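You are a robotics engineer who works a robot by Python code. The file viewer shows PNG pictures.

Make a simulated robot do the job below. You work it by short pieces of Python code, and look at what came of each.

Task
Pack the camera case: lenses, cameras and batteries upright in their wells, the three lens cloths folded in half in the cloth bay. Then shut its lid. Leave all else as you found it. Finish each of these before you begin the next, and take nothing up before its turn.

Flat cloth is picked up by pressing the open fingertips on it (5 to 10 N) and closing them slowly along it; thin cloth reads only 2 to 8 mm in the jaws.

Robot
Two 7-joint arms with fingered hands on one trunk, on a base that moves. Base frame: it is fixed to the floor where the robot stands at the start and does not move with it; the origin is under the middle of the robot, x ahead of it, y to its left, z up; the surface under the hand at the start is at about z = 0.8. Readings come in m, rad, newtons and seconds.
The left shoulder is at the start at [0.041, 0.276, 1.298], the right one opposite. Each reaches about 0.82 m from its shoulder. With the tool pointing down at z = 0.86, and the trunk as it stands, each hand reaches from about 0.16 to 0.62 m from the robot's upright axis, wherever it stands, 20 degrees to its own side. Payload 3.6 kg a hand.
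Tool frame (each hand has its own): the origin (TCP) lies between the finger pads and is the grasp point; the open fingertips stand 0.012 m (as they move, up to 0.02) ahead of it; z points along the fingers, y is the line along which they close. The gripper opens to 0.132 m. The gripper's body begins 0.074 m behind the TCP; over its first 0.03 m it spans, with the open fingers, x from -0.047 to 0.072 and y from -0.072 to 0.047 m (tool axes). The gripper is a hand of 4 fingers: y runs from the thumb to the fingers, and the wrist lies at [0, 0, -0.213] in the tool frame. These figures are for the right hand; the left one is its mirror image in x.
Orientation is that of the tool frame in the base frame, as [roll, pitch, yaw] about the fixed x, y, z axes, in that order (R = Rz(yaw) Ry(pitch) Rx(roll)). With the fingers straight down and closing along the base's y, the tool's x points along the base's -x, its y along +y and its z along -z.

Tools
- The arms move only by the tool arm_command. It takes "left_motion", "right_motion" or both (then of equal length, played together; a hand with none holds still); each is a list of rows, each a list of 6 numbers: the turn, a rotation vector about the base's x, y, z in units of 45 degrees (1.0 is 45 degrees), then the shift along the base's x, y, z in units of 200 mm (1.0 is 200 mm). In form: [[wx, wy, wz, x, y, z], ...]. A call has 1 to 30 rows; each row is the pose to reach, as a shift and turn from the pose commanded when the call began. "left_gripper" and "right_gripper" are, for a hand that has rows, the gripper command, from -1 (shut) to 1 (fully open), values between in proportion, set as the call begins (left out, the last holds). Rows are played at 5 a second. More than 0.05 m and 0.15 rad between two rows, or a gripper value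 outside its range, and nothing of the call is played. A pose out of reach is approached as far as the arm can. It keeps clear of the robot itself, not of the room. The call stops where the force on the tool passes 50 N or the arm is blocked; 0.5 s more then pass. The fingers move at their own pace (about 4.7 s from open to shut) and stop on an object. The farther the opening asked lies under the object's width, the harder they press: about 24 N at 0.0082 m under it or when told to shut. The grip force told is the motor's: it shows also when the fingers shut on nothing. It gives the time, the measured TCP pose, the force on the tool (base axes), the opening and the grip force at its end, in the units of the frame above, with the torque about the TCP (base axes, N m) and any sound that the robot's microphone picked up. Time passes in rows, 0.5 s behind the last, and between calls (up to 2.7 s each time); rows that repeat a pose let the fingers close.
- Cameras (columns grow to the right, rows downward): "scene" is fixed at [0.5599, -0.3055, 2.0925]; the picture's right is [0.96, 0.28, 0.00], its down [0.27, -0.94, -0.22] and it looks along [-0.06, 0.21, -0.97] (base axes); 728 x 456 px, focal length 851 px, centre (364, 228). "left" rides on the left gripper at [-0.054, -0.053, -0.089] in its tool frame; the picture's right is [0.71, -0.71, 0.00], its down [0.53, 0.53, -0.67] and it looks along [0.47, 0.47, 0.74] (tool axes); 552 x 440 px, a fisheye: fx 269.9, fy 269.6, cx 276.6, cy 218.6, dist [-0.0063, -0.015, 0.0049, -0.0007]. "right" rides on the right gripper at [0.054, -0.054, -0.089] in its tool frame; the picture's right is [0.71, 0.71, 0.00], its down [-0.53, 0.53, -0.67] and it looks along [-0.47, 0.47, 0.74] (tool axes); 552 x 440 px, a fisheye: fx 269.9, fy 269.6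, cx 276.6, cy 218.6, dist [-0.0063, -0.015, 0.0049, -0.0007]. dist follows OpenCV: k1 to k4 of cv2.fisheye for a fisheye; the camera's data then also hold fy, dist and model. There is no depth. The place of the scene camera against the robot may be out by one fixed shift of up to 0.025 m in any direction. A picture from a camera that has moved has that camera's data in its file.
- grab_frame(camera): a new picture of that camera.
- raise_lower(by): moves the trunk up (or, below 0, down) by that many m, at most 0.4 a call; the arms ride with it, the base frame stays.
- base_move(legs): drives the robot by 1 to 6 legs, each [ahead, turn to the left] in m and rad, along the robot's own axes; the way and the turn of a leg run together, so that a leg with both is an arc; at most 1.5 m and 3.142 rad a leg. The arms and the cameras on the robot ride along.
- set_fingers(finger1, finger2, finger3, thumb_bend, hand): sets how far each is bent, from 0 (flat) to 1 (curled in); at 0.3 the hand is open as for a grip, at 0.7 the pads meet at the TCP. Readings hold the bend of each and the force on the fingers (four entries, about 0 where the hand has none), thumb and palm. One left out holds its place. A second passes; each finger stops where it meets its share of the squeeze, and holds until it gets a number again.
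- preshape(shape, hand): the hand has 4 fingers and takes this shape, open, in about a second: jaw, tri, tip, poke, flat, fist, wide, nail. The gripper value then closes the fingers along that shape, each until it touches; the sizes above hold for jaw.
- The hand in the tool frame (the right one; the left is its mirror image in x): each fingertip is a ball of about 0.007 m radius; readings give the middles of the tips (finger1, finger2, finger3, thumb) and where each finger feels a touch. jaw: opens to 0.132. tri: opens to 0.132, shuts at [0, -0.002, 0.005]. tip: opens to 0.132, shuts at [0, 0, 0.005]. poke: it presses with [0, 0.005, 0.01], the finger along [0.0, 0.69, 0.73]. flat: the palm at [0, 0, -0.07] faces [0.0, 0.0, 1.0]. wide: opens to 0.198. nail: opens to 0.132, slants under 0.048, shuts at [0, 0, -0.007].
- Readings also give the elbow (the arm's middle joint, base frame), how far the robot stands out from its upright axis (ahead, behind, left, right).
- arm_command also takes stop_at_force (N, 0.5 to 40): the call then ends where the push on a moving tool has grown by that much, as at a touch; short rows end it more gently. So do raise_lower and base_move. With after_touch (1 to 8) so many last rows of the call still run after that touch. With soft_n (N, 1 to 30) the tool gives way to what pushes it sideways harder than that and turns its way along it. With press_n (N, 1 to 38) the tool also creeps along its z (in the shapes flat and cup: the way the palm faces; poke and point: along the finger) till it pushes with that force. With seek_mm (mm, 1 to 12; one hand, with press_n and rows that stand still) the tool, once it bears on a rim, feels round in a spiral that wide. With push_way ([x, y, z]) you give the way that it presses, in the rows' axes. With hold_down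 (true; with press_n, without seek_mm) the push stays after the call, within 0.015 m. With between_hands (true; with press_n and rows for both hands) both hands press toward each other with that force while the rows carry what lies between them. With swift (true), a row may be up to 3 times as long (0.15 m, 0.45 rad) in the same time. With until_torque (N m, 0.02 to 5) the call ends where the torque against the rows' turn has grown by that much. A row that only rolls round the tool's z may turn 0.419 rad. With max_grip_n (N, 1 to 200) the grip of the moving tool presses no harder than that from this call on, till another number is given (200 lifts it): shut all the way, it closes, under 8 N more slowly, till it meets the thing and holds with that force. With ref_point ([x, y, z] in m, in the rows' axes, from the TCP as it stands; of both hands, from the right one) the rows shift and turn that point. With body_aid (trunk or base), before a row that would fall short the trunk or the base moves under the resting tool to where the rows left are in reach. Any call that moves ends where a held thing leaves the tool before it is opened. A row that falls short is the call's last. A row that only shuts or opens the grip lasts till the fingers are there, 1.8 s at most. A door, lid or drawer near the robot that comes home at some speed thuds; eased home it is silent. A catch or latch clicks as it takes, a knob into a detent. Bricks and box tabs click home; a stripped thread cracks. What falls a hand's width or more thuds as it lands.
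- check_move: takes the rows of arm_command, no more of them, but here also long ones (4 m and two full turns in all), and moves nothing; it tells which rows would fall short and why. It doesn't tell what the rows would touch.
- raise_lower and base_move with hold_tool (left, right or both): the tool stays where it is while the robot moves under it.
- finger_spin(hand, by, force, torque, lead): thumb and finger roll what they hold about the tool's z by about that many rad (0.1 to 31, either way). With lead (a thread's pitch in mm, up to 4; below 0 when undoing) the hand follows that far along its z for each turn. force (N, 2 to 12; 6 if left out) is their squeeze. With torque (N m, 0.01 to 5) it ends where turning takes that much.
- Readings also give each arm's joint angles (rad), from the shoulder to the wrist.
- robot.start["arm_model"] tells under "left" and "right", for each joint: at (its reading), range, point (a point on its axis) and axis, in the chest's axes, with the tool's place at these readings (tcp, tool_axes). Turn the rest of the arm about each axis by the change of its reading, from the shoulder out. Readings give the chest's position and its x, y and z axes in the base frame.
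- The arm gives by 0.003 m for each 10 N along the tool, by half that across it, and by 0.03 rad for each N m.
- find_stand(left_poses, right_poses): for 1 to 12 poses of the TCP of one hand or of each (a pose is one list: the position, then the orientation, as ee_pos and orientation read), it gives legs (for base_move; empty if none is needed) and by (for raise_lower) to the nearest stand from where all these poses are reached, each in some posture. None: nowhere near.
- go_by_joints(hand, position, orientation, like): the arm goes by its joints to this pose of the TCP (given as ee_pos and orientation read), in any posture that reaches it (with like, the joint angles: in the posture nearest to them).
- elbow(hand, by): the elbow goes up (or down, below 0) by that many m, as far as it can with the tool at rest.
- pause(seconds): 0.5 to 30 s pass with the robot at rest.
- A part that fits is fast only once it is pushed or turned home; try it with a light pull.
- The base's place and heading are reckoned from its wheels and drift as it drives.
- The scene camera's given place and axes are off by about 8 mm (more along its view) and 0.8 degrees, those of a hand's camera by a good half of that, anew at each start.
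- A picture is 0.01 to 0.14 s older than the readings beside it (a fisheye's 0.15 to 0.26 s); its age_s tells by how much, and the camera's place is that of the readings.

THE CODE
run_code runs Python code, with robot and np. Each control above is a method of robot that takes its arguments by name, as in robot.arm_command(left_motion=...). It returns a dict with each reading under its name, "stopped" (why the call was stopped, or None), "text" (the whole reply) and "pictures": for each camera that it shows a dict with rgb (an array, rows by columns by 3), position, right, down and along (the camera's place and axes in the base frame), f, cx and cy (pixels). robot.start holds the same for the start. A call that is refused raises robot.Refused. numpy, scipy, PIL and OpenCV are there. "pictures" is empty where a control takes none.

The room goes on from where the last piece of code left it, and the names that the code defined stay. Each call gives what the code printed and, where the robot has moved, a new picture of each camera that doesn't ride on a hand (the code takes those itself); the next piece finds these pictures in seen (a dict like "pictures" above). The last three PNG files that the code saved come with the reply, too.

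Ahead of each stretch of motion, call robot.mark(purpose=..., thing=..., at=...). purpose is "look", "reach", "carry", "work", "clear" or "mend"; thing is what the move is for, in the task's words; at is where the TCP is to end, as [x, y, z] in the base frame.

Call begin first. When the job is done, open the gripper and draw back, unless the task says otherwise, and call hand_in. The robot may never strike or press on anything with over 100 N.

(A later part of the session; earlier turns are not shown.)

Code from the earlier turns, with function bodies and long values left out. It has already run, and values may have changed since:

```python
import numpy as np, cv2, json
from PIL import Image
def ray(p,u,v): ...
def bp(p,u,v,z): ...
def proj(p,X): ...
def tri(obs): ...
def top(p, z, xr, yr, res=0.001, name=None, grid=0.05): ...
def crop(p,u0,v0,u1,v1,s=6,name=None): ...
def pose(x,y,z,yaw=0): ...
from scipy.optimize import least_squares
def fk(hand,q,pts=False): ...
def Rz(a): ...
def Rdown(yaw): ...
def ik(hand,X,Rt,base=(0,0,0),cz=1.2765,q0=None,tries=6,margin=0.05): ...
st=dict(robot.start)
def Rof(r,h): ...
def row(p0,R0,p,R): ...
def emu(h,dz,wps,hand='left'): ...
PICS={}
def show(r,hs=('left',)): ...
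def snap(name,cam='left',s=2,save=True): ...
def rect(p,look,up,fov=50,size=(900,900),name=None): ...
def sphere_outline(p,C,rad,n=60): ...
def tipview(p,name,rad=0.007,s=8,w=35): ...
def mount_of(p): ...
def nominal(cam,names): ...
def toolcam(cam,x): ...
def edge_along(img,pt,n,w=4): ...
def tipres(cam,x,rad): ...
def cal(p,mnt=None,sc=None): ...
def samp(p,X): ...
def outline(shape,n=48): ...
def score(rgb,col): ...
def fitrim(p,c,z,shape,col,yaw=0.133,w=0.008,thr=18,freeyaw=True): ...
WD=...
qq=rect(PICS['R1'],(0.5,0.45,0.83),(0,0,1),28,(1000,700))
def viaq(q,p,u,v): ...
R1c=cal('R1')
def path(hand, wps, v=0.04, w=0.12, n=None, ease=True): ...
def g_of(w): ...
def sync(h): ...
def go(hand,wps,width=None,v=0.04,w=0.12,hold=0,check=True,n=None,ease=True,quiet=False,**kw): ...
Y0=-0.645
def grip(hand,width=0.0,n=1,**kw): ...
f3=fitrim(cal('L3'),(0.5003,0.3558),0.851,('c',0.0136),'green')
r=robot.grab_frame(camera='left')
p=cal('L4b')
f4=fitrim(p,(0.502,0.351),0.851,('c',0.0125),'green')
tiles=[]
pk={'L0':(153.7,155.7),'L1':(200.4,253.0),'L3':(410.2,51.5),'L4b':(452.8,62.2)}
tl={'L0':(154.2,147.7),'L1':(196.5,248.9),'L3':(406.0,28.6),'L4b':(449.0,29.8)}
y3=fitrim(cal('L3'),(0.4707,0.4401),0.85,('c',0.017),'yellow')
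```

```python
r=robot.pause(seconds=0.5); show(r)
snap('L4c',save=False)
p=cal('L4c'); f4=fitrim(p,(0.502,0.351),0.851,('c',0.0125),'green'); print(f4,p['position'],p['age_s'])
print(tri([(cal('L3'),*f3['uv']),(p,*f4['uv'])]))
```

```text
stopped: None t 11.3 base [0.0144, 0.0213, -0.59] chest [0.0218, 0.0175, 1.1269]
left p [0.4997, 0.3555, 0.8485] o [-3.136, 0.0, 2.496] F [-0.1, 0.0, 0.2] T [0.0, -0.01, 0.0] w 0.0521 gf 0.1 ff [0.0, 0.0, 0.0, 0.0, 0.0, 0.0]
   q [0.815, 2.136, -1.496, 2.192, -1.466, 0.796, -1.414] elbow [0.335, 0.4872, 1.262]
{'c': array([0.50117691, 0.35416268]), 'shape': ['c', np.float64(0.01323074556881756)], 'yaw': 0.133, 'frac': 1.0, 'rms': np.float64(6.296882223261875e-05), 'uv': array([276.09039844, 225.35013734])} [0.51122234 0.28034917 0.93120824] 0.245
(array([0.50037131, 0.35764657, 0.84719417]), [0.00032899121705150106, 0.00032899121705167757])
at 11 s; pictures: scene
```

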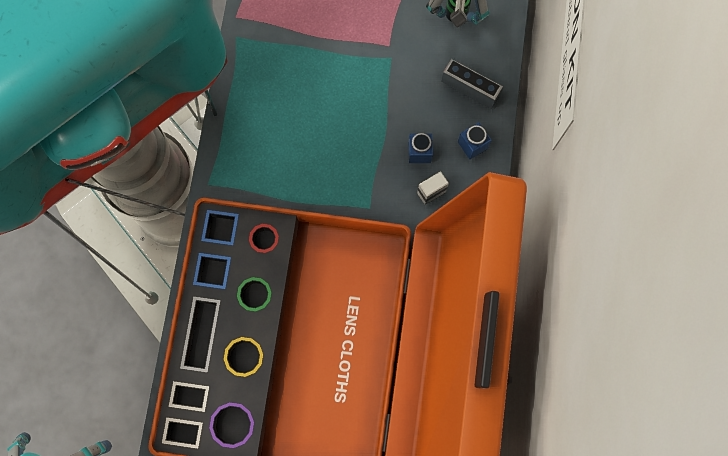

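```python
def enh(im,g=0.5):
    a=np.array(im).astype(float)/255; return Image.fromarray((255*np.clip(a*2.2,0,1)**0.9).astype(np.uint8))
a=enh(top(cal('L2'),0.843,(0.23,0.37),(-0.26,-0.03),0.0002,grid=0.01)); a.save('c1.png')
a=enh(top(cal('R0'),0.843,(0.25,0.41),(-0.40,-0.18),0.0002,grid=0.01)); a.save('c2.png')
print(cal('L2')['position'],cal('R0')['position'])
```

```text
[ 0.32820916 -0.23970194  1.0612094 ] [ 0.38077377 -0.37514097  1.20293367]
at 11 s; pictures: c1.png, c2.png
```

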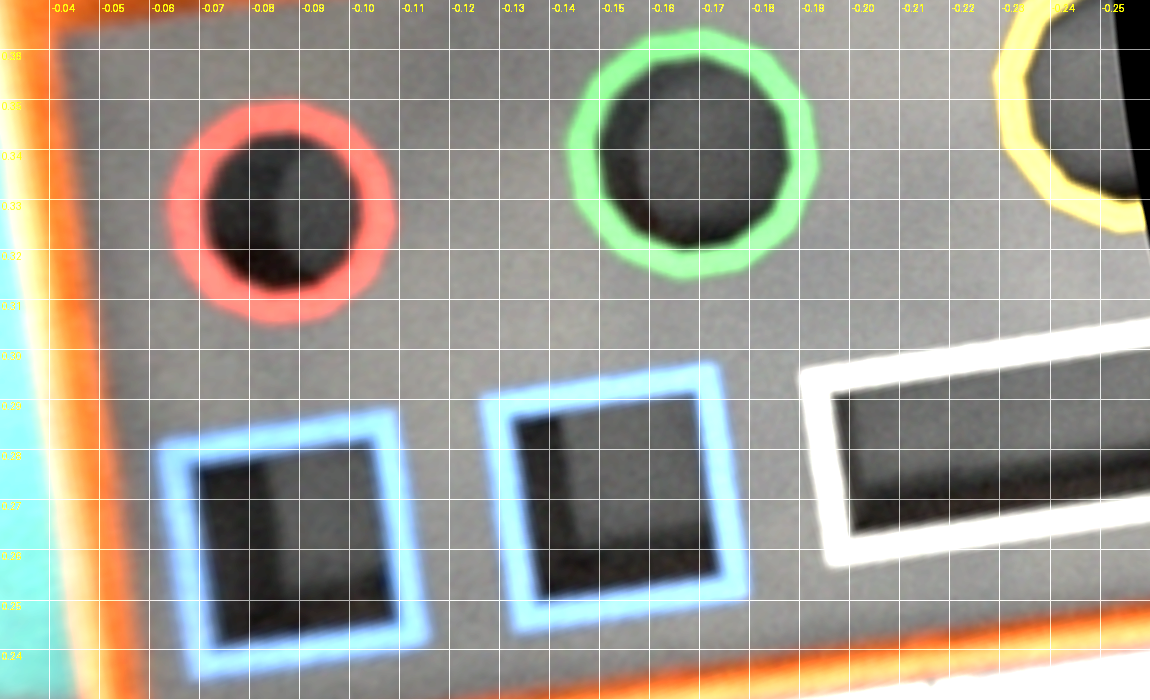

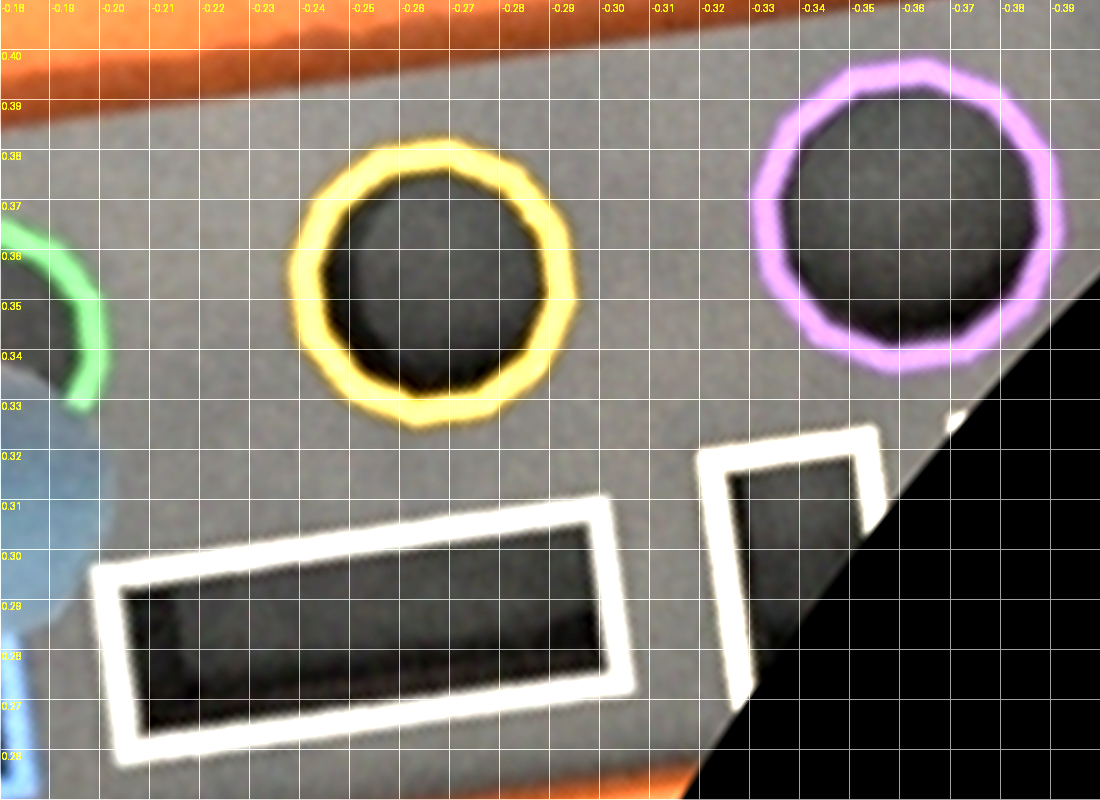

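```python
robot.mark(purpose='reach',thing='green lens',at=[0.501,0.356,0.843])
r=go('left',[((0.5012,0.356,0.8425),Rdown(Y0))],width=0.0,n=2,hold=4,max_grip_n=12)
print(r['left_fingertips'],r['left_bend'])
snap('L5');
```

```text
stopped: None t 13.0 base [0.0144, 0.0213, -0.59] chest [0.0219, 0.0175, 1.1269]
left p [0.5002, 0.3557, 0.8434] o [-3.136, 0.0, 2.496] F [-0.2, 0.0, 0.3] T [0.01, -0.01, 0.0] w 0.0333 gf 9.7 ff [7.1, 8.0, 8.2, 0.1, 6.0, 0.0]
   q [0.808, 2.122, -1.501, 2.185, -1.477, 0.784, -1.407] elbow [0.3379, 0.4861, 1.2599]
  >> left_touch: [[-0.0173, -0.0002, 0.0045], [0.0, 0.0186, 0.0051], [0.0184, -0.0007, 0.005], [-0.0004, -0.0171, 0.0039]]
[[-0.0206, -0.0002, 0.0047], [-0.0002, 0.0232, 0.0053], [0.0229, 0.0001, 0.0045], [-0.0004, -0.0214, 0.0043]] [0.61, 0.6, 0.6, 0.6]
at 13 s; pictures: scene, L5.png
```

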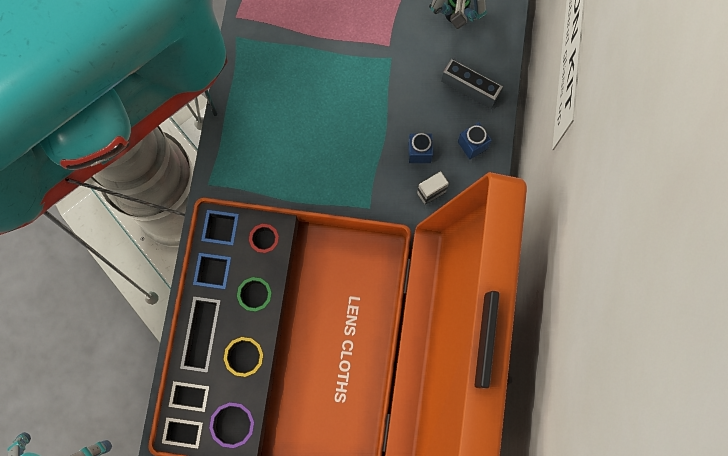

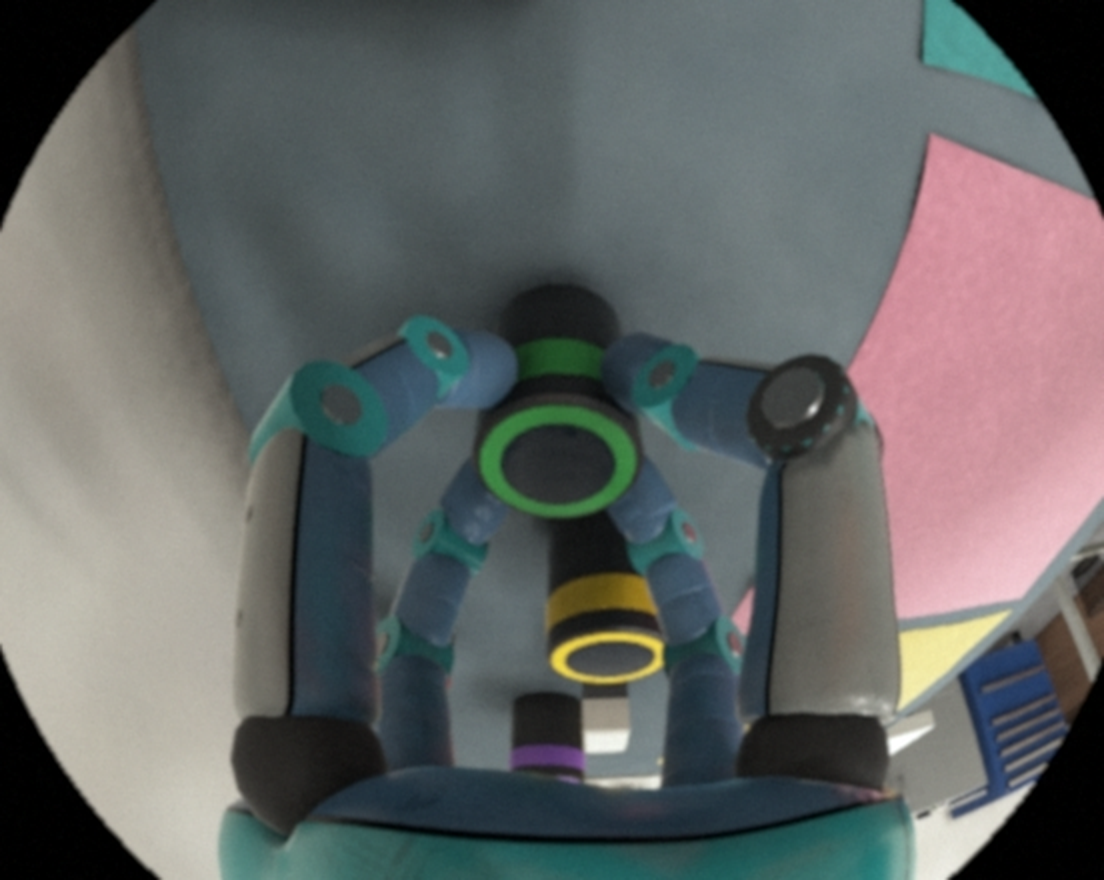

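```python
robot.mark(purpose='carry',thing='green lens',at=[0.3395,-0.169,0.865])
r=go('left',[((0.501,0.354,0.89),Rdown(Y0)),((0.49,0.29,0.935),Rdown(Y0)),((0.47,0.15,0.945),Rdown(Y0)),((0.405,-0.04,0.945),Rdown(Y0)),((0.343,-0.163,0.925),Rdown(Y0)),((0.3395,-0.169,0.902),Rdown(Y0))],hold=2)
snap('L6');
```

```text
stopped: None t 17.7 base [0.0144, 0.0213, -0.59] chest [0.0222, 0.0172, 1.1266]
left p [0.339, -0.1692, 0.9032] o [-3.136, 0.002, 2.492] F [-0.2, -0.1, -0.7] T [0.0, -0.01, 0.0] w 0.032 gf 12.0 ff [10.3, 11.1, 11.0, 0.1, 9.5, 0.1]
   q [1.468, 0.476, -1.264, 1.817, -1.655, 1.571, -0.016] elbow [0.486, 0.082, 1.1179]
  >> left_touch: [[-0.0172, 0.0002, 0.005], [0.0008, 0.0193, 0.0055], [0.0188, 0.0006, 0.0049], [0.0001, -0.017, 0.004]]
at 18 s; pictures: scene, L6.png
```

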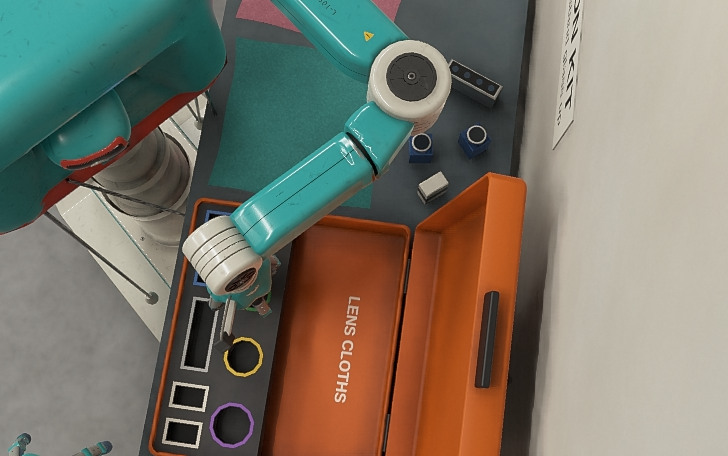

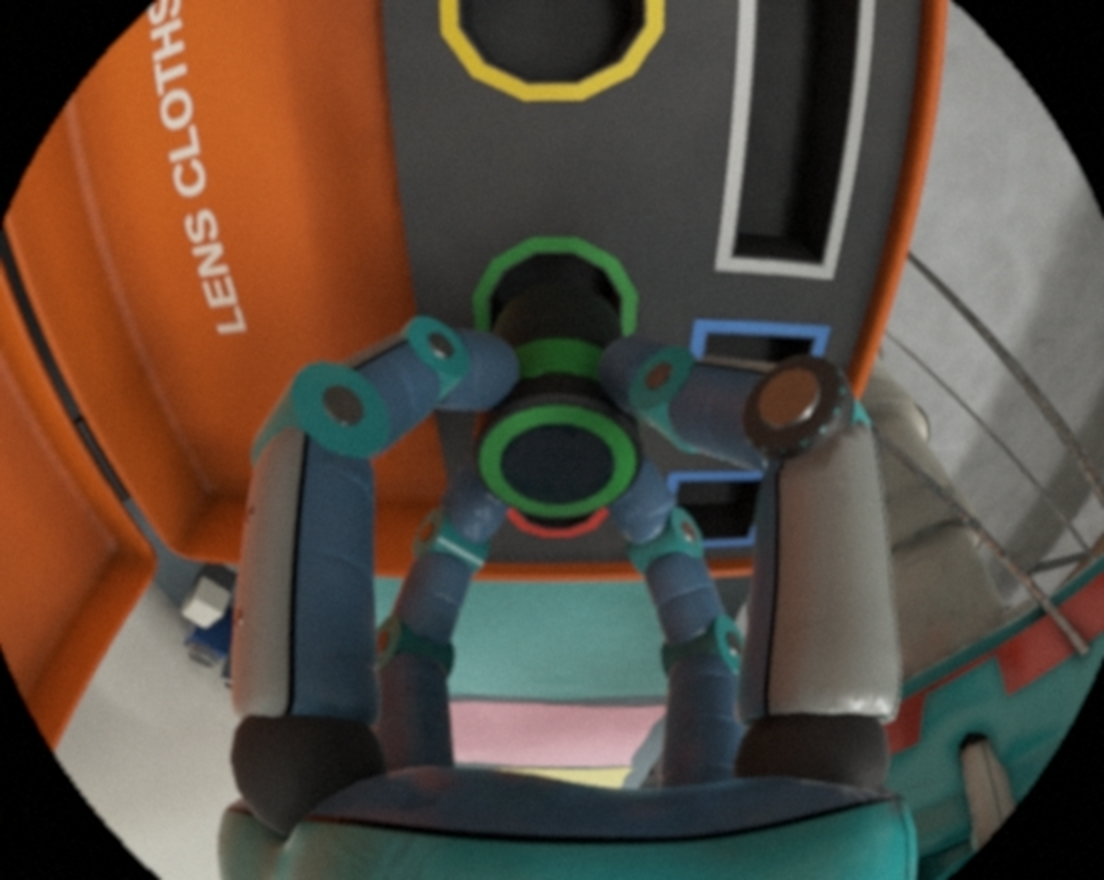

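```python
# layout from the scene picture S3 (shape is exact up to scale)
S3=cal('S3'); LAY={}
for k,(c,sh,col) in WD.items():
    f=fitrim(S3,np.array(c)+[0.011,0],0.845,sh,col); LAY[k]=f
ks=list(WD)
# per-sample fit of the whole layout: x,y,yaw,z of the foam, for a given scale
Lc=np.array([LAY[k]['c'] for k in ks]); LC0=LAY['green']['c']; Lloc={k:Rz(-0.140)[:2,:2]@(LAY[k]['c']-LC0) for k in ks}
def fitlay(p,x0,scale,keys=ks,fixz=False,ws=(0.007,0.005,0.0045)):
    x=np.array(x0,float)
    for ww in ws:
        obs=[]
        for k in keys:
            sh=[LAY[k]['shape'][0]]+[v*scale for v in LAY[k]['shape'][1:]]
            pts,N=outline(sh); pts=pts+Lloc[k]*scale; R2=Rz(x[2])[:2,:2]; s=np.arange(-ww,ww+1e-6,0.00025)
            XY=(pts[:,None]+s[None,:,None]*N[:,None])@R2.T+x[:2]
            sc=score(samp(p,np.concatenate([XY,np.full(XY.shape[:2]+(1,),x[3])],-1)),WD[k][2])
            for i in range(len(pts)):
                v=sc[i]
                if np.isnan(v).any(): continue
                m=v.max(); base=max(v[0],v[-1])
                if m<25 or m-base<0.6*m: continue
                wv=np.clip(v-(base+m)/2,0,None); wd=(wv>0).sum()*0.00025
                if not 0.0035<wd<0.0068: continue
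                X=np.r_[R2@(pts[i]+N[i]*(s@wv/wv.sum()))+x[:2],x[3]]; d=X-p['position']
                obs.append((k,pts[i],N[i],d/d[2]))
        PT=np.array([o[1] for o in obs]);NN=np.array([o[2] for o in obs]);DD=np.array([o[3] for o in obs])
        def res(y):
            X=p['position'][:2]+DD[:,:2]*(y[3]-p['position'][2]); l=(X-y[:2])@Rz(y[2])[:2,:2]
            return np.r_[((l-PT)*NN).sum(1)*1000,(y[3]-x0[3])*(1e5 if fixz else 10)]
        sol=least_squares(res,x,loss='soft_l1',f_scale=0.3); x=sol.x
    from collections import Counter
    return x,dict(Counter(o[0] for o in obs)),np.median(abs(sol.fun))
for sc in [0.96,0.965,0.97,0.975]:
    print('scale',sc)
    for n in ['L0','L1','L6','R0','R1']:
        x,cn,e=fitlay(cal(n),(0.3395,-0.169-(0.005 if n[0]=='R' else 0),0.14,0.845),sc); print('  ',n,x.round(4),round(e,2),cn if sc==0.96 else '')
p=cal('L6')
for dz in [0.004,0.006,0.008]:
    z=p['tp'][2]+dz; f=fitrim(p,p['tp'][:2],z,('c',0.0137),'green',w=0.005); print(dz,f['c'].round(4),f['shape'],p['tp'])
```

```text
scale 0.96
   L0 [ 0.3366 -0.1691  0.138   0.8478] 0.11 {'red': 48, 'green': 25, 'blue1': 32, 'blue2': 29, 'bar': 44}
   L1 [ 0.3404 -0.1687  0.1434  0.8478] 0.11 {'red': 34, 'green': 48, 'yellow': 29, 'blue1': 25, 'blue2': 32, 'bar': 51}
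   L6 [ 0.3401 -0.17    0.1425  0.8462] 0.12 {'red': 22, 'green': 27, 'yellow': 25, 'blue1': 12, 'blue2': 14, 'bar': 48}
   R0 [ 0.3416 -0.1808  0.1401  0.8513] 0.13 {'green': 27, 'yellow': 48, 'purple': 48, 'blue1': 25, 'blue2': 20, 'bar': 64, 'b1': 19}
   R1 [ 0.3379 -0.181   0.1429  0.8501] 0.11 {'yellow': 25, 'purple': 33, 'blue1': 5, 'blue2': 1, 'bar': 30, 'b1': 36, 'b2': 36}
scale 0.965
   L0 [ 0.3362 -0.1698  0.138   0.8459] 0.11 
   L1 [ 0.3405 -0.1683  0.1434  0.8459] 0.11 
   L6 [ 0.34   -0.1696  0.1425  0.8455] 0.11 
   R0 [ 0.3414 -0.1798  0.1401  0.8495] 0.13 
   R1 [ 0.339  -0.1793  0.1428  0.8481] 0.12 
scale 0.97
   L0 [ 0.3358 -0.1704  0.138   0.844 ] 0.12 
   L1 [ 0.3405 -0.168   0.1434  0.844 ] 0.1 
   L6 [ 0.34   -0.1692  0.1425  0.8447] 0.11 
   R0 [ 0.3411 -0.1788  0.1401  0.8476] 0.13 
   R1 [ 0.3401 -0.1777  0.1429  0.8464] 0.11 
scale 0.975
   L0 [ 0.3355 -0.1711  0.138   0.8421] 0.12 
   L1 [ 0.3406 -0.1676  0.1434  0.842 ] 0.1 
   L6 [ 0.3399 -0.1688  0.1426  0.844 ] 0.11 
   R0 [ 0.3409 -0.1778  0.1401  0.8458] 0.12 
   R1 [ 0.3411 -0.1761  0.1428  0.8446] 0.11 
0.004 [ 0.3393 -0.1679] ['c', np.float64(0.013780605469564592)] [ 0.339  -0.1692  0.9032]
0.006 [ 0.3396 -0.1698] ['c', np.float64(0.013431106810329356)] [ 0.339  -0.1692  0.9032]
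0.008 [ 0.3399 -0.1718] ['c', np.float64(0.013081488482999176)] [ 0.339  -0.1692  0.9032]
at 18 s; pictures: none, as the robot has not moved
```

```python
SCALE=0.968; ZF=0.845
robot.mark(purpose='carry',thing='green lens',at=[0.340,-0.1695,0.865])
r=go('left',[((0.3402,-0.1694,0.89),Rdown(Y0)),((0.3402,-0.1694,0.856),Rdown(Y0))],v=0.008,ease=False,stop_at_force=3)
snap('L7');
```

```text
stopped: stopped in row 7 (left hand): the force on the tool changed by as much as was asked; the commanded pose now lies on the row's line, as far along as the tool got t 19.9 base [0.0144, 0.0213, -0.59] chest [0.022, 0.0173, 1.1266]
left p [0.3395, -0.1704, 0.8689] o [-3.136, 0.002, 2.492] F [-0.4, -0.3, -0.1] T [0.02, -0.07, 0.0] w 0.0323 gf 12.1 ff [10.7, 11.6, 11.8, 0.0, 9.8, 0.1]
   q [1.419, 0.456, -1.314, 1.794, -1.719, 1.525, -0.028] elbow [0.483, 0.0821, 1.099]
  >> left_touch: [[-0.0165, -0.0002, 0.0045], [-0.0004, 0.018, 0.0047], [0.0184, 0.0, 0.0056], [-0.0002, -0.0172, 0.0044]]
at 20 s; pictures: scene, L7.png
```

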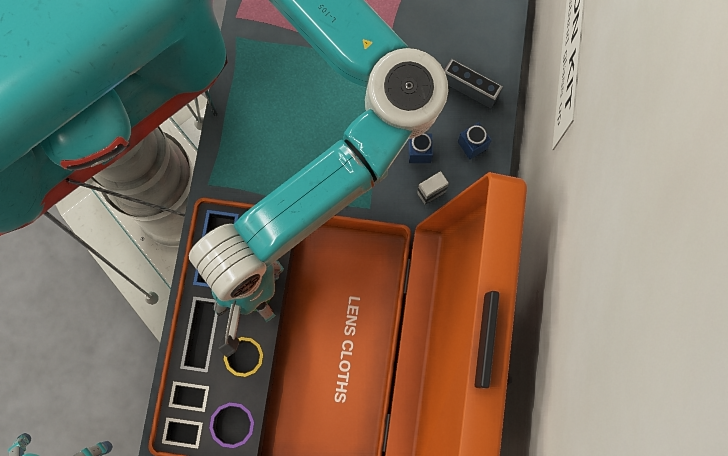

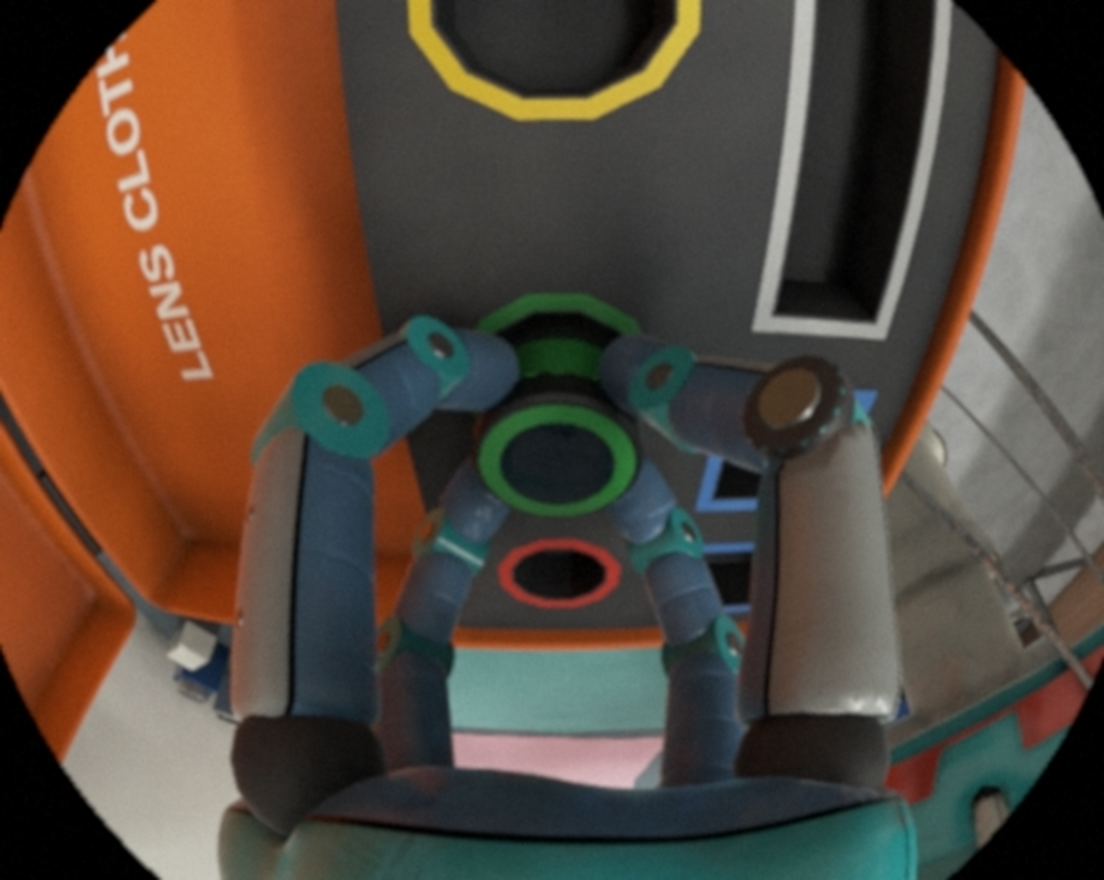

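```python
p=cal('L4c')
for z in [0.848,0.851,0.854]:
    c=bp(p,303,322,z); f=fitrim(p,c,z,('c',0.0165),'yellow'); print(z,f and (f['c'].round(4),f['shape'],f['frac']))
print(tri([(R1c,*viaq(qq,PICS['R1'],476,340)),(p,*f['uv'])]))
robot.mark(purpose='clear',thing='green lens',at=[0.34,-0.17,0.92])
r=grip('left',0.05)
robot.mark(purpose='reach',thing='yellow lens',at=[0.472,0.437,0.895])
r=go('left',[((0.341,-0.168,0.91),Rdown(Y0)),((0.405,-0.04,0.935),Rdown(Y0)),((0.475,0.17,0.935),Rdown(Y0)),((0.475,0.40,0.92),Rdown(Y0)),((0.472,0.437,0.89),Rdown(Y0))],width=0.06,hold=2)
snap('L8');
```

```text
0.848 (array([0.4702, 0.4448]), ['c', np.float64(0.017557058287342428)], 1.0)
0.851 (array([0.4717, 0.4389]), ['c', np.float64(0.01692465010813811)], 1.0)
0.854 (array([0.4732, 0.433 ]), ['c', np.float64(0.01629175410495005)], 1.0)
(array([0.47357485, 0.43180026, 0.85349446]), [0.0009968476483003066, 0.000996847648300166])
stopped: None t 21.4 base [0.0144, 0.0213, -0.59] chest [0.0221, 0.0172, 1.1266]
left p [0.3398, -0.1703, 0.8689] o [-3.136, 0.002, 2.492] F [-0.3, -0.1, 0.2] T [0.01, -0.05, 0.0] w 0.0495 gf 0.1 ff [0.1, 0.0, 0.0, 0.0, 0.0, 0.0]
   q [1.417, 0.457, -1.314, 1.794, -1.719, 1.525, -0.028] elbow [0.4829, 0.0829, 1.0989]
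   tips [[-0.0322, 0.0, 0.0036], [0.0002, 0.0319, 0.0047], [0.0308, 0.0008, 0.006], [0.0003, -0.0312, 0.0048]]
stopped: None t 25.9 base [0.0144, 0.0213, -0.59] chest [0.0217, 0.0176, 1.1274]
left p [0.4718, 0.4383, 0.8904] o [3.135, 0.0, 2.506] F [0.0, -0.3, 0.1] T [0.04, 0.0, 0.01] w 0.0594 gf 0.0 ff [0.0, 0.1, 0.0, 0.0, 0.1, 0.0]
   q [0.88, 2.391, -1.651, 2.154, -1.258, 0.794, -1.815] elbow [0.264, 0.492, 1.3001]
at 26 s; pictures: scene, L8.png
```

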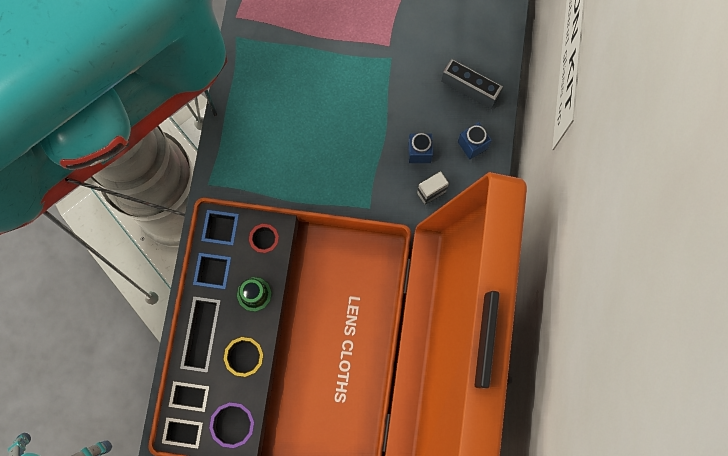

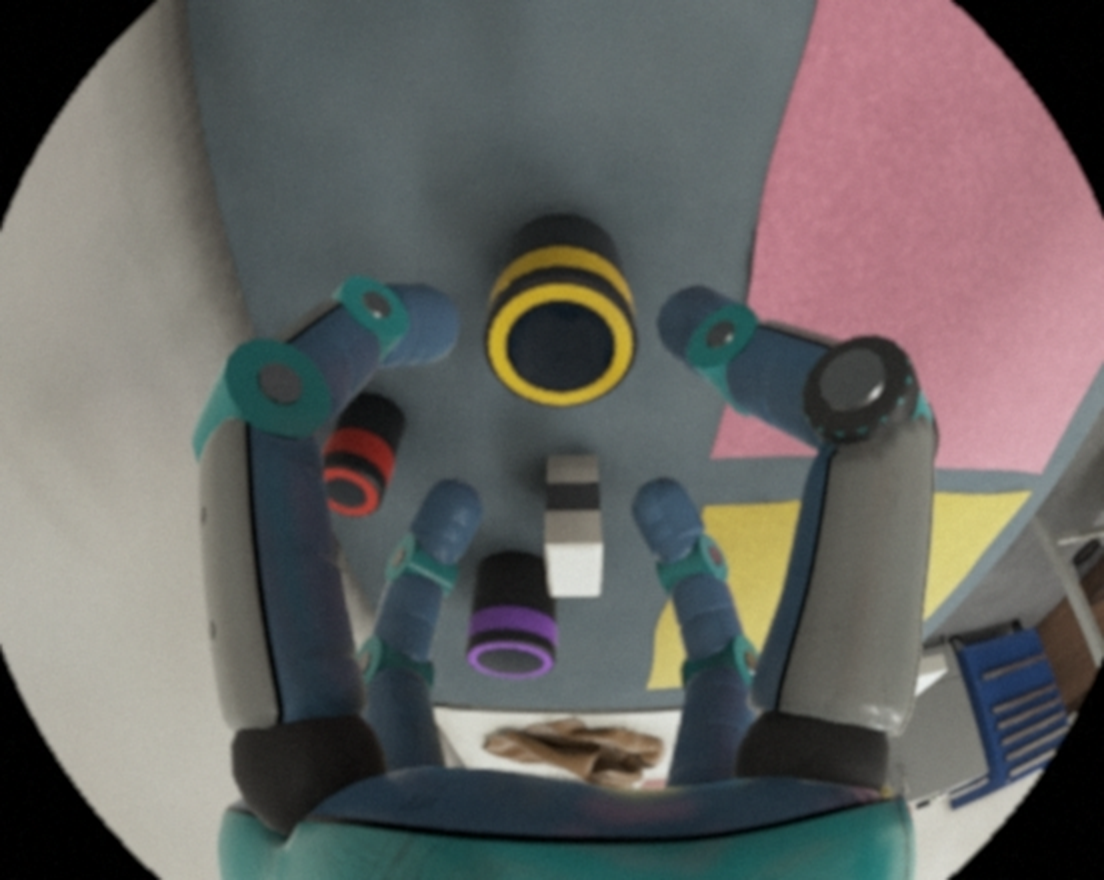

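```python
p=cal('L8')
fy4=f
for z in [0.85,0.853,0.856]:
    c=bp(p,280.5,172,z); f=fitrim(p,c,z,('c',0.0165),'yellow'); print(z,f and (f['c'].round(4),f['shape'],f['frac']))
print('yellow',tri([(cal('L4c'),*fy4['uv']),(p,*f['uv'])]))
for z in [0.843,0.846]:
    c=bp(p,174,245,z); fr=fitrim(p,c,z,('c',0.011),'red',w=0.005); print(z,fr and (fr['c'].round(4),fr['shape'],fr['frac']))
print('red',tri([(p,*fr['uv']),(cal('L0'),62.5,208)]),tri([(p,*fr['uv']),(R1c,*viaq(qq,PICS['R1'],543,297))]))
print('purple',tri([(p,256.3,329.5),(cal('L0'),75.5,248.5)]),tri([(p,256.3,329.5),(R1c,*viaq(qq,PICS['R1'],363,241))]))
a=top(p,0.80,(0.42,0.6),(0.38,0.75),0.0003,grid=0.01); a.save('c1.png')
a=top(p,0.853,(0.42,0.6),(0.38,0.75),0.0003,grid=0.01); a.save('c2.png')
```

```text
0.85 (array([0.4713, 0.4398]), ['c', np.float64(0.017011292254888826)], 1.0)
0.853 (array([0.4716, 0.4379]), ['c', np.float64(0.016594875746524813)], 1.0)
0.856 (array([0.4719, 0.4361]), ['c', np.float64(0.01617949762304715)], 1.0)
yellow (array([0.47147309, 0.43941579, 0.85071288]), [0.00011537775503945217, 0.00011537775503942999])
0.843 (array([0.5415, 0.5181]), ['c', np.float64(0.010619031388932828)], 0.8125)
0.846 (array([0.5402, 0.5145]), ['c', np.float64(0.010371292002016329)], 0.8125)
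red (array([0.54985649, 0.53853647, 0.82666022]), [0.000983941559778374, 0.000983941559778332]) (array([0.54480181, 0.51849585, 0.84144483]), [0.002961954334018607, 0.0029619543340183648])
purple (array([0.47058898, 0.5805931 , 0.87591109]), [0.0017879740941541646, 0.001787974094154307]) (array([0.46823918, 0.61116109, 0.85912671]), [0.0011228745637075223, 0.0011228745637077207])
at 26 s; pictures: c1.png, c2.png
```

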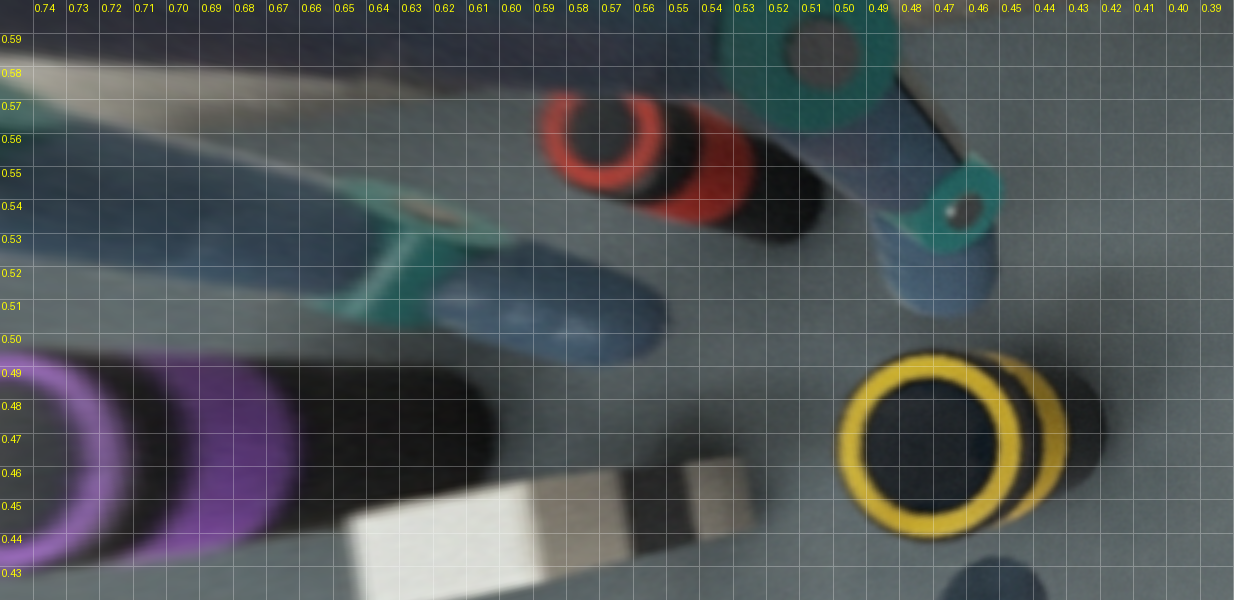

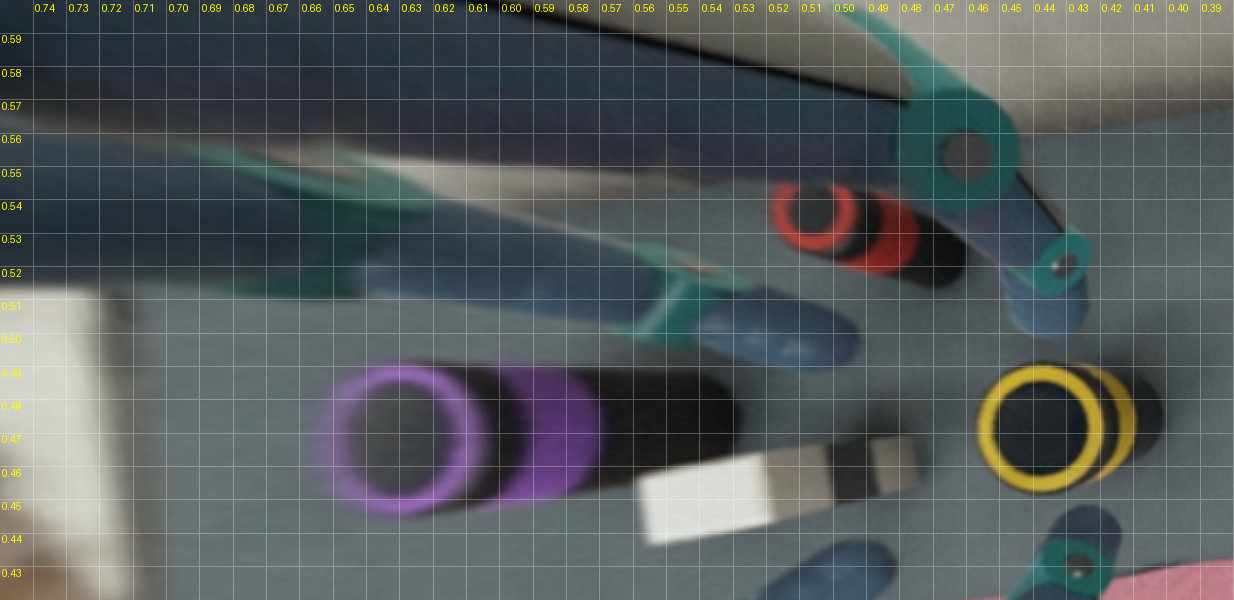

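```python
def wellpos(k,x): return x[:2]+Rz(x[2])[:2,:2]@Lloc[k]*SCALE
XL,_,_=fitlay(cal('L6'),(0.3395,-0.169,0.14,0.845),SCALE); print(XL,{k:wellpos(k,XL).round(4) for k in ks})
robot.mark(purpose='reach',thing='yellow lens',at=[0.4715,0.4385,0.845])
r=go('left',[((0.4717,0.4375,0.8445),Rdown(Y0))],width=0.055,v=0.02)
r=grip('left',0.0,max_grip_n=12)
assert 0.03<r['left_grip_width']<0.047
snap('L9',save=False)
wp=wellpos('yellow',XL)
robot.mark(purpose='carry',thing='yellow lens',at=[wp[0],wp[1],0.87])
r=go('left',[((0.473,0.432,0.895),Rdown(Y0)),((0.48,0.33,0.94),Rdown(Y0)),((0.47,0.15,0.95),Rdown(Y0)),((0.42,-0.07,0.955),Rdown(Y0)),((wp[0]+0.008,wp[1]+0.01,0.94),Rdown(Y0)),((wp[0],wp[1],0.903),Rdown(Y0))],hold=2)
snap('L10');
```

```text
[ 0.33998131 -0.16934995  0.14253596  0.84502596] {'red': array([ 0.3282, -0.0875]), 'green': array([ 0.34  , -0.1693]), 'yellow': array([ 0.3528, -0.2581]), 'purple': array([ 0.3663, -0.3519]), 'blue1': array([ 0.2622, -0.09  ]), 'blue2': array([ 0.2714, -0.1541]), 'bar': array([ 0.2845, -0.2448]), 'b1': array([ 0.297 , -0.3316]), 'b2': array([ 0.3042, -0.3809])}
stopped: None t 27.1 base [0.0144, 0.0213, -0.59] chest [0.0216, 0.0175, 1.1261]
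left p [0.4716, 0.438, 0.8446] o [3.135, -0.002, 2.506] F [-0.2, -0.1, 0.2] T [0.01, -0.03, 0.02] w 0.0541 gf 0.1 ff [0.0, 0.0, 0.1, 0.1, 0.0, 0.1]
   q [0.855, 2.279, -1.742, 2.128, -1.36, 0.667, -1.733] elbow [0.294, 0.4939, 1.281]
stopped: None t 28.3 base [0.0144, 0.0213, -0.59] chest [0.0219, 0.0176, 1.1261]
left p [0.4718, 0.4379, 0.8443] o [3.135, -0.002, 2.506] F [-0.2, -0.1, 0.3] T [0.01, -0.02, 0.0] w 0.0356 gf 12.2 ff [8.6, 9.7, 9.4, 0.0, 10.6, 0.1]
   q [0.855, 2.279, -1.742, 2.129, -1.361, 0.667, -1.733] elbow [0.294, 0.4939, 1.281]
  >> left_touch: [[-0.0199, 0.0002, 0.0053], [0.0, 0.0219, 0.0044], [0.0207, 0.0005, 0.005], [0.0001, -0.02, 0.0054]]
   tips [[-0.0236, 0.0003, 0.005], [-0.0001, 0.0264, 0.0051], [0.0253, 0.0002, 0.0058], [-0.0006, -0.0245, 0.0049]]
stopped: None t 33.8 base [0.0144, 0.0213, -0.59] chest [0.0221, 0.0171, 1.1263]
left p [0.3532, -0.2579, 0.9027] o [3.136, 0.003, 2.499] F [-0.1, 0.1, -1.1] T [-0.02, 0.0, -0.01] w 0.0356 gf 12.4 ff [9.8, 11.0, 10.6, 0.0, 11.5, 0.1]
   q [1.539, 0.237, -1.251, 1.353, -1.665, 1.578, -0.225] elbow [0.4409, 0.0179, 1.119]
  >> left_touch: [[-0.0201, -0.0002, 0.005], [0.0, 0.0223, 0.0049], [0.0204, 0.0, 0.0057], [0.0002, -0.0207, 0.0047]]
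at 34 s; pictures: scene, L10.png
```

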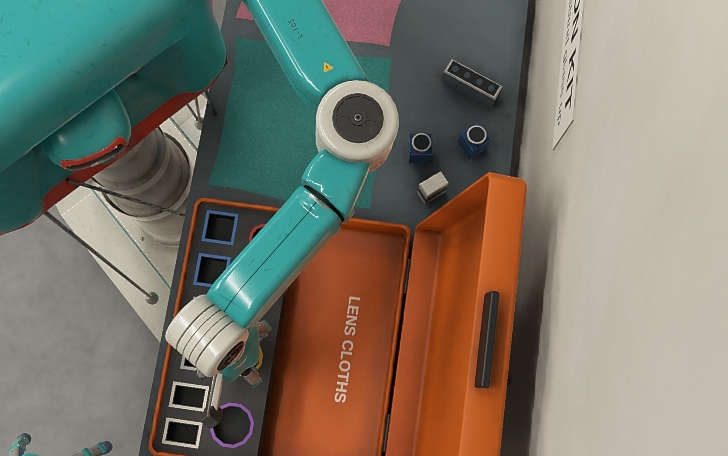

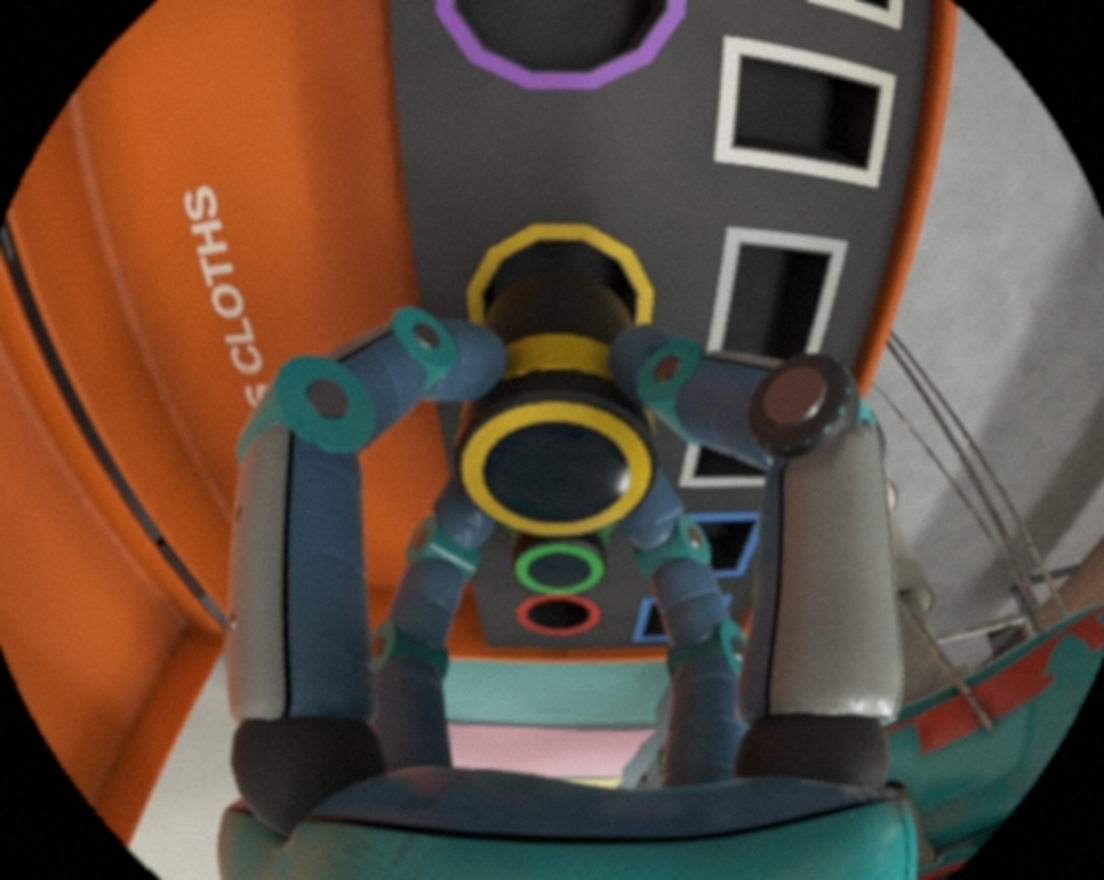

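```python
def held_center(h='left'):
    t=np.array(st[h+'_fingertips']); return np.array([(t[0,0]+t[2,0])/2,(t[1,1]+t[3,1])/2,0])
def align(n,k,off=None):
    p=cal(n); x,cn,e=fitlay(p,XL,SCALE); w=wellpos(k,x)
    o=p['tR']@(held_center() if off is None else np.array(off))
    print('fit',x.round(4),cn,round(e,2),'well',w.round(4),'tcp',p['tp'],'offset',o.round(4))
    return w-o[:2],x
t,x=align('L10','yellow')
p=cal('L10'); print(fitrim(p,p['tp'][:2],p['tp'][2]+0.0075,('c',0.0167),'yellow',w=0.005))
print(t)
```

```text
fit [ 0.3404 -0.1697  0.143   0.845 ] {'red': 20, 'green': 1, 'yellow': 26, 'purple': 21, 'blue1': 9, 'blue2': 13, 'bar': 40, 'b1': 36, 'b2': 2} 0.13 well [ 0.3533 -0.2585] tcp [ 0.3532 -0.2579  0.9027] offset [-0.0001  0.0013  0.    ]
{'c': array([ 0.35365484, -0.25672813]), 'shape': ['c', np.float64(0.016727531439055008)], 'yaw': 0.133, 'frac': 1.0, 'rms': np.float64(8.945525533434006e-05), 'uv': array([277.71276894, 238.14342627])}
[ 0.35337263 -0.25975119]
at 34 s; pictures: none, as the robot has not moved
```

```python
robot.mark(purpose='carry',thing='yellow lens',at=[0.3533,-0.2596,0.87])
r=go('left',[((0.353,-0.2596,0.893),Rdown(Y0)),((0.353,-0.2596,0.860),Rdown(Y0))],v=0.008,ease=False,stop_at_force=3)
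snap('L11')
pts3=[np.r_[wellpos(k,XL),ZF] for k in ks]; uvs=[LAY[k]['uv'] for k in ks]
pts3+= [np.array([0.4262,0.2565,0.801]),np.array([0.4172,0.2728,0.801])]; uvs+=[(390.8,57.8),(390.0,45.5)]
for uvl,uvs_ in [((227.5,25),(370.5,208)),((354.5,118.5),(208,185))]:
    pts3.append(bp(cal('L0'),*uvl,0.801)+[0.003,0.002,0]); uvs.append(uvs_)
pts3=np.array(pts3);uvs=np.array(uvs)
s=least_squares(lambda x: np.r_[((proj(cal('S3',sc=x),pts3)-uvs)/np.r_[[0.3]*9,[1]*4][:,None]).ravel(),x[:3]/0.02,x[3:]/0.015],np.zeros(6))
SC=s.x; print(SC.round(4),(proj(cal('S3'),pts3)-uvs).round(1).tolist())
print('sign',tri([(cal('S3'),552.5,149),(cal('L1'),23.5,275.5)]),tri([(cal('S3'),552.5,149),(R1c,450,369)]),tri([(cal('S3'),573,119.5),(R1c,454,400)]))
print('bench back edge',bp(cal('S3'),527,0,0.8),bp(cal('S3'),509.5,170,0.8))
top(cal('S3'),0.801,(0.15,0.8),(-0.45,0.42),0.0007,'c1.png');
```

```text
stopped: stopped in row 3 (left hand): the force on the tool changed by as much as was asked; the commanded pose now lies on the row's line, as far along as the tool got t 35.2 base [0.0144, 0.0213, -0.59] chest [0.022, 0.0172, 1.1263]
left p [0.3535, -0.2583, 0.8907] o [3.136, 0.003, 2.499] F [-0.3, -0.3, -0.8] T [0.02, -0.01, -0.01] w 0.036 gf 12.3 ff [9.9, 11.8, 10.6, 0.0, 12.0, 0.0]
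   q [1.524, 0.23, -1.267, 1.344, -1.679, 1.559, -0.23] elbow [0.44, 0.017, 1.1131]
  >> left_touch: [[-0.0206, 0.0005, 0.0047], [-0.0003, 0.0219, 0.0057], [0.0215, 0.001, 0.0051], [-0.0001, -0.0203, 0.0048]]
[-0.005   0.001  -0.0436  0.0086 -0.0093  0.    ] [[0.1, 0.0], [0.0, -0.1], [-0.0, -0.1], [-0.1, 0.0], [0.1, 0.1], [0.1, 0.1], [0.1, 0.0], [-0.0, 0.0], [-0.1, 0.1], [1.2, -1.0], [-0.7, 0.7], [-3.3, -0.5], [-0.0, -1.4]]
sign (array([0.6713143 , 0.07689871, 1.06719577]), [0.002993498491835282, 0.002993498491835217]) (array([0.67004971, 0.07308442, 1.0762939 ]), [0.0028844959926574276, 0.0028844959926573248]) (array([0.67606578, 0.07294066, 1.16833189]), [0.00214278778356989, 0.0021427877835699578])
bench back edge [0.60801938 0.41155239 0.8       ] [0.6498833  0.12643885 0.8       ]
at 35 s; pictures: scene, L11.png, c1.png
```

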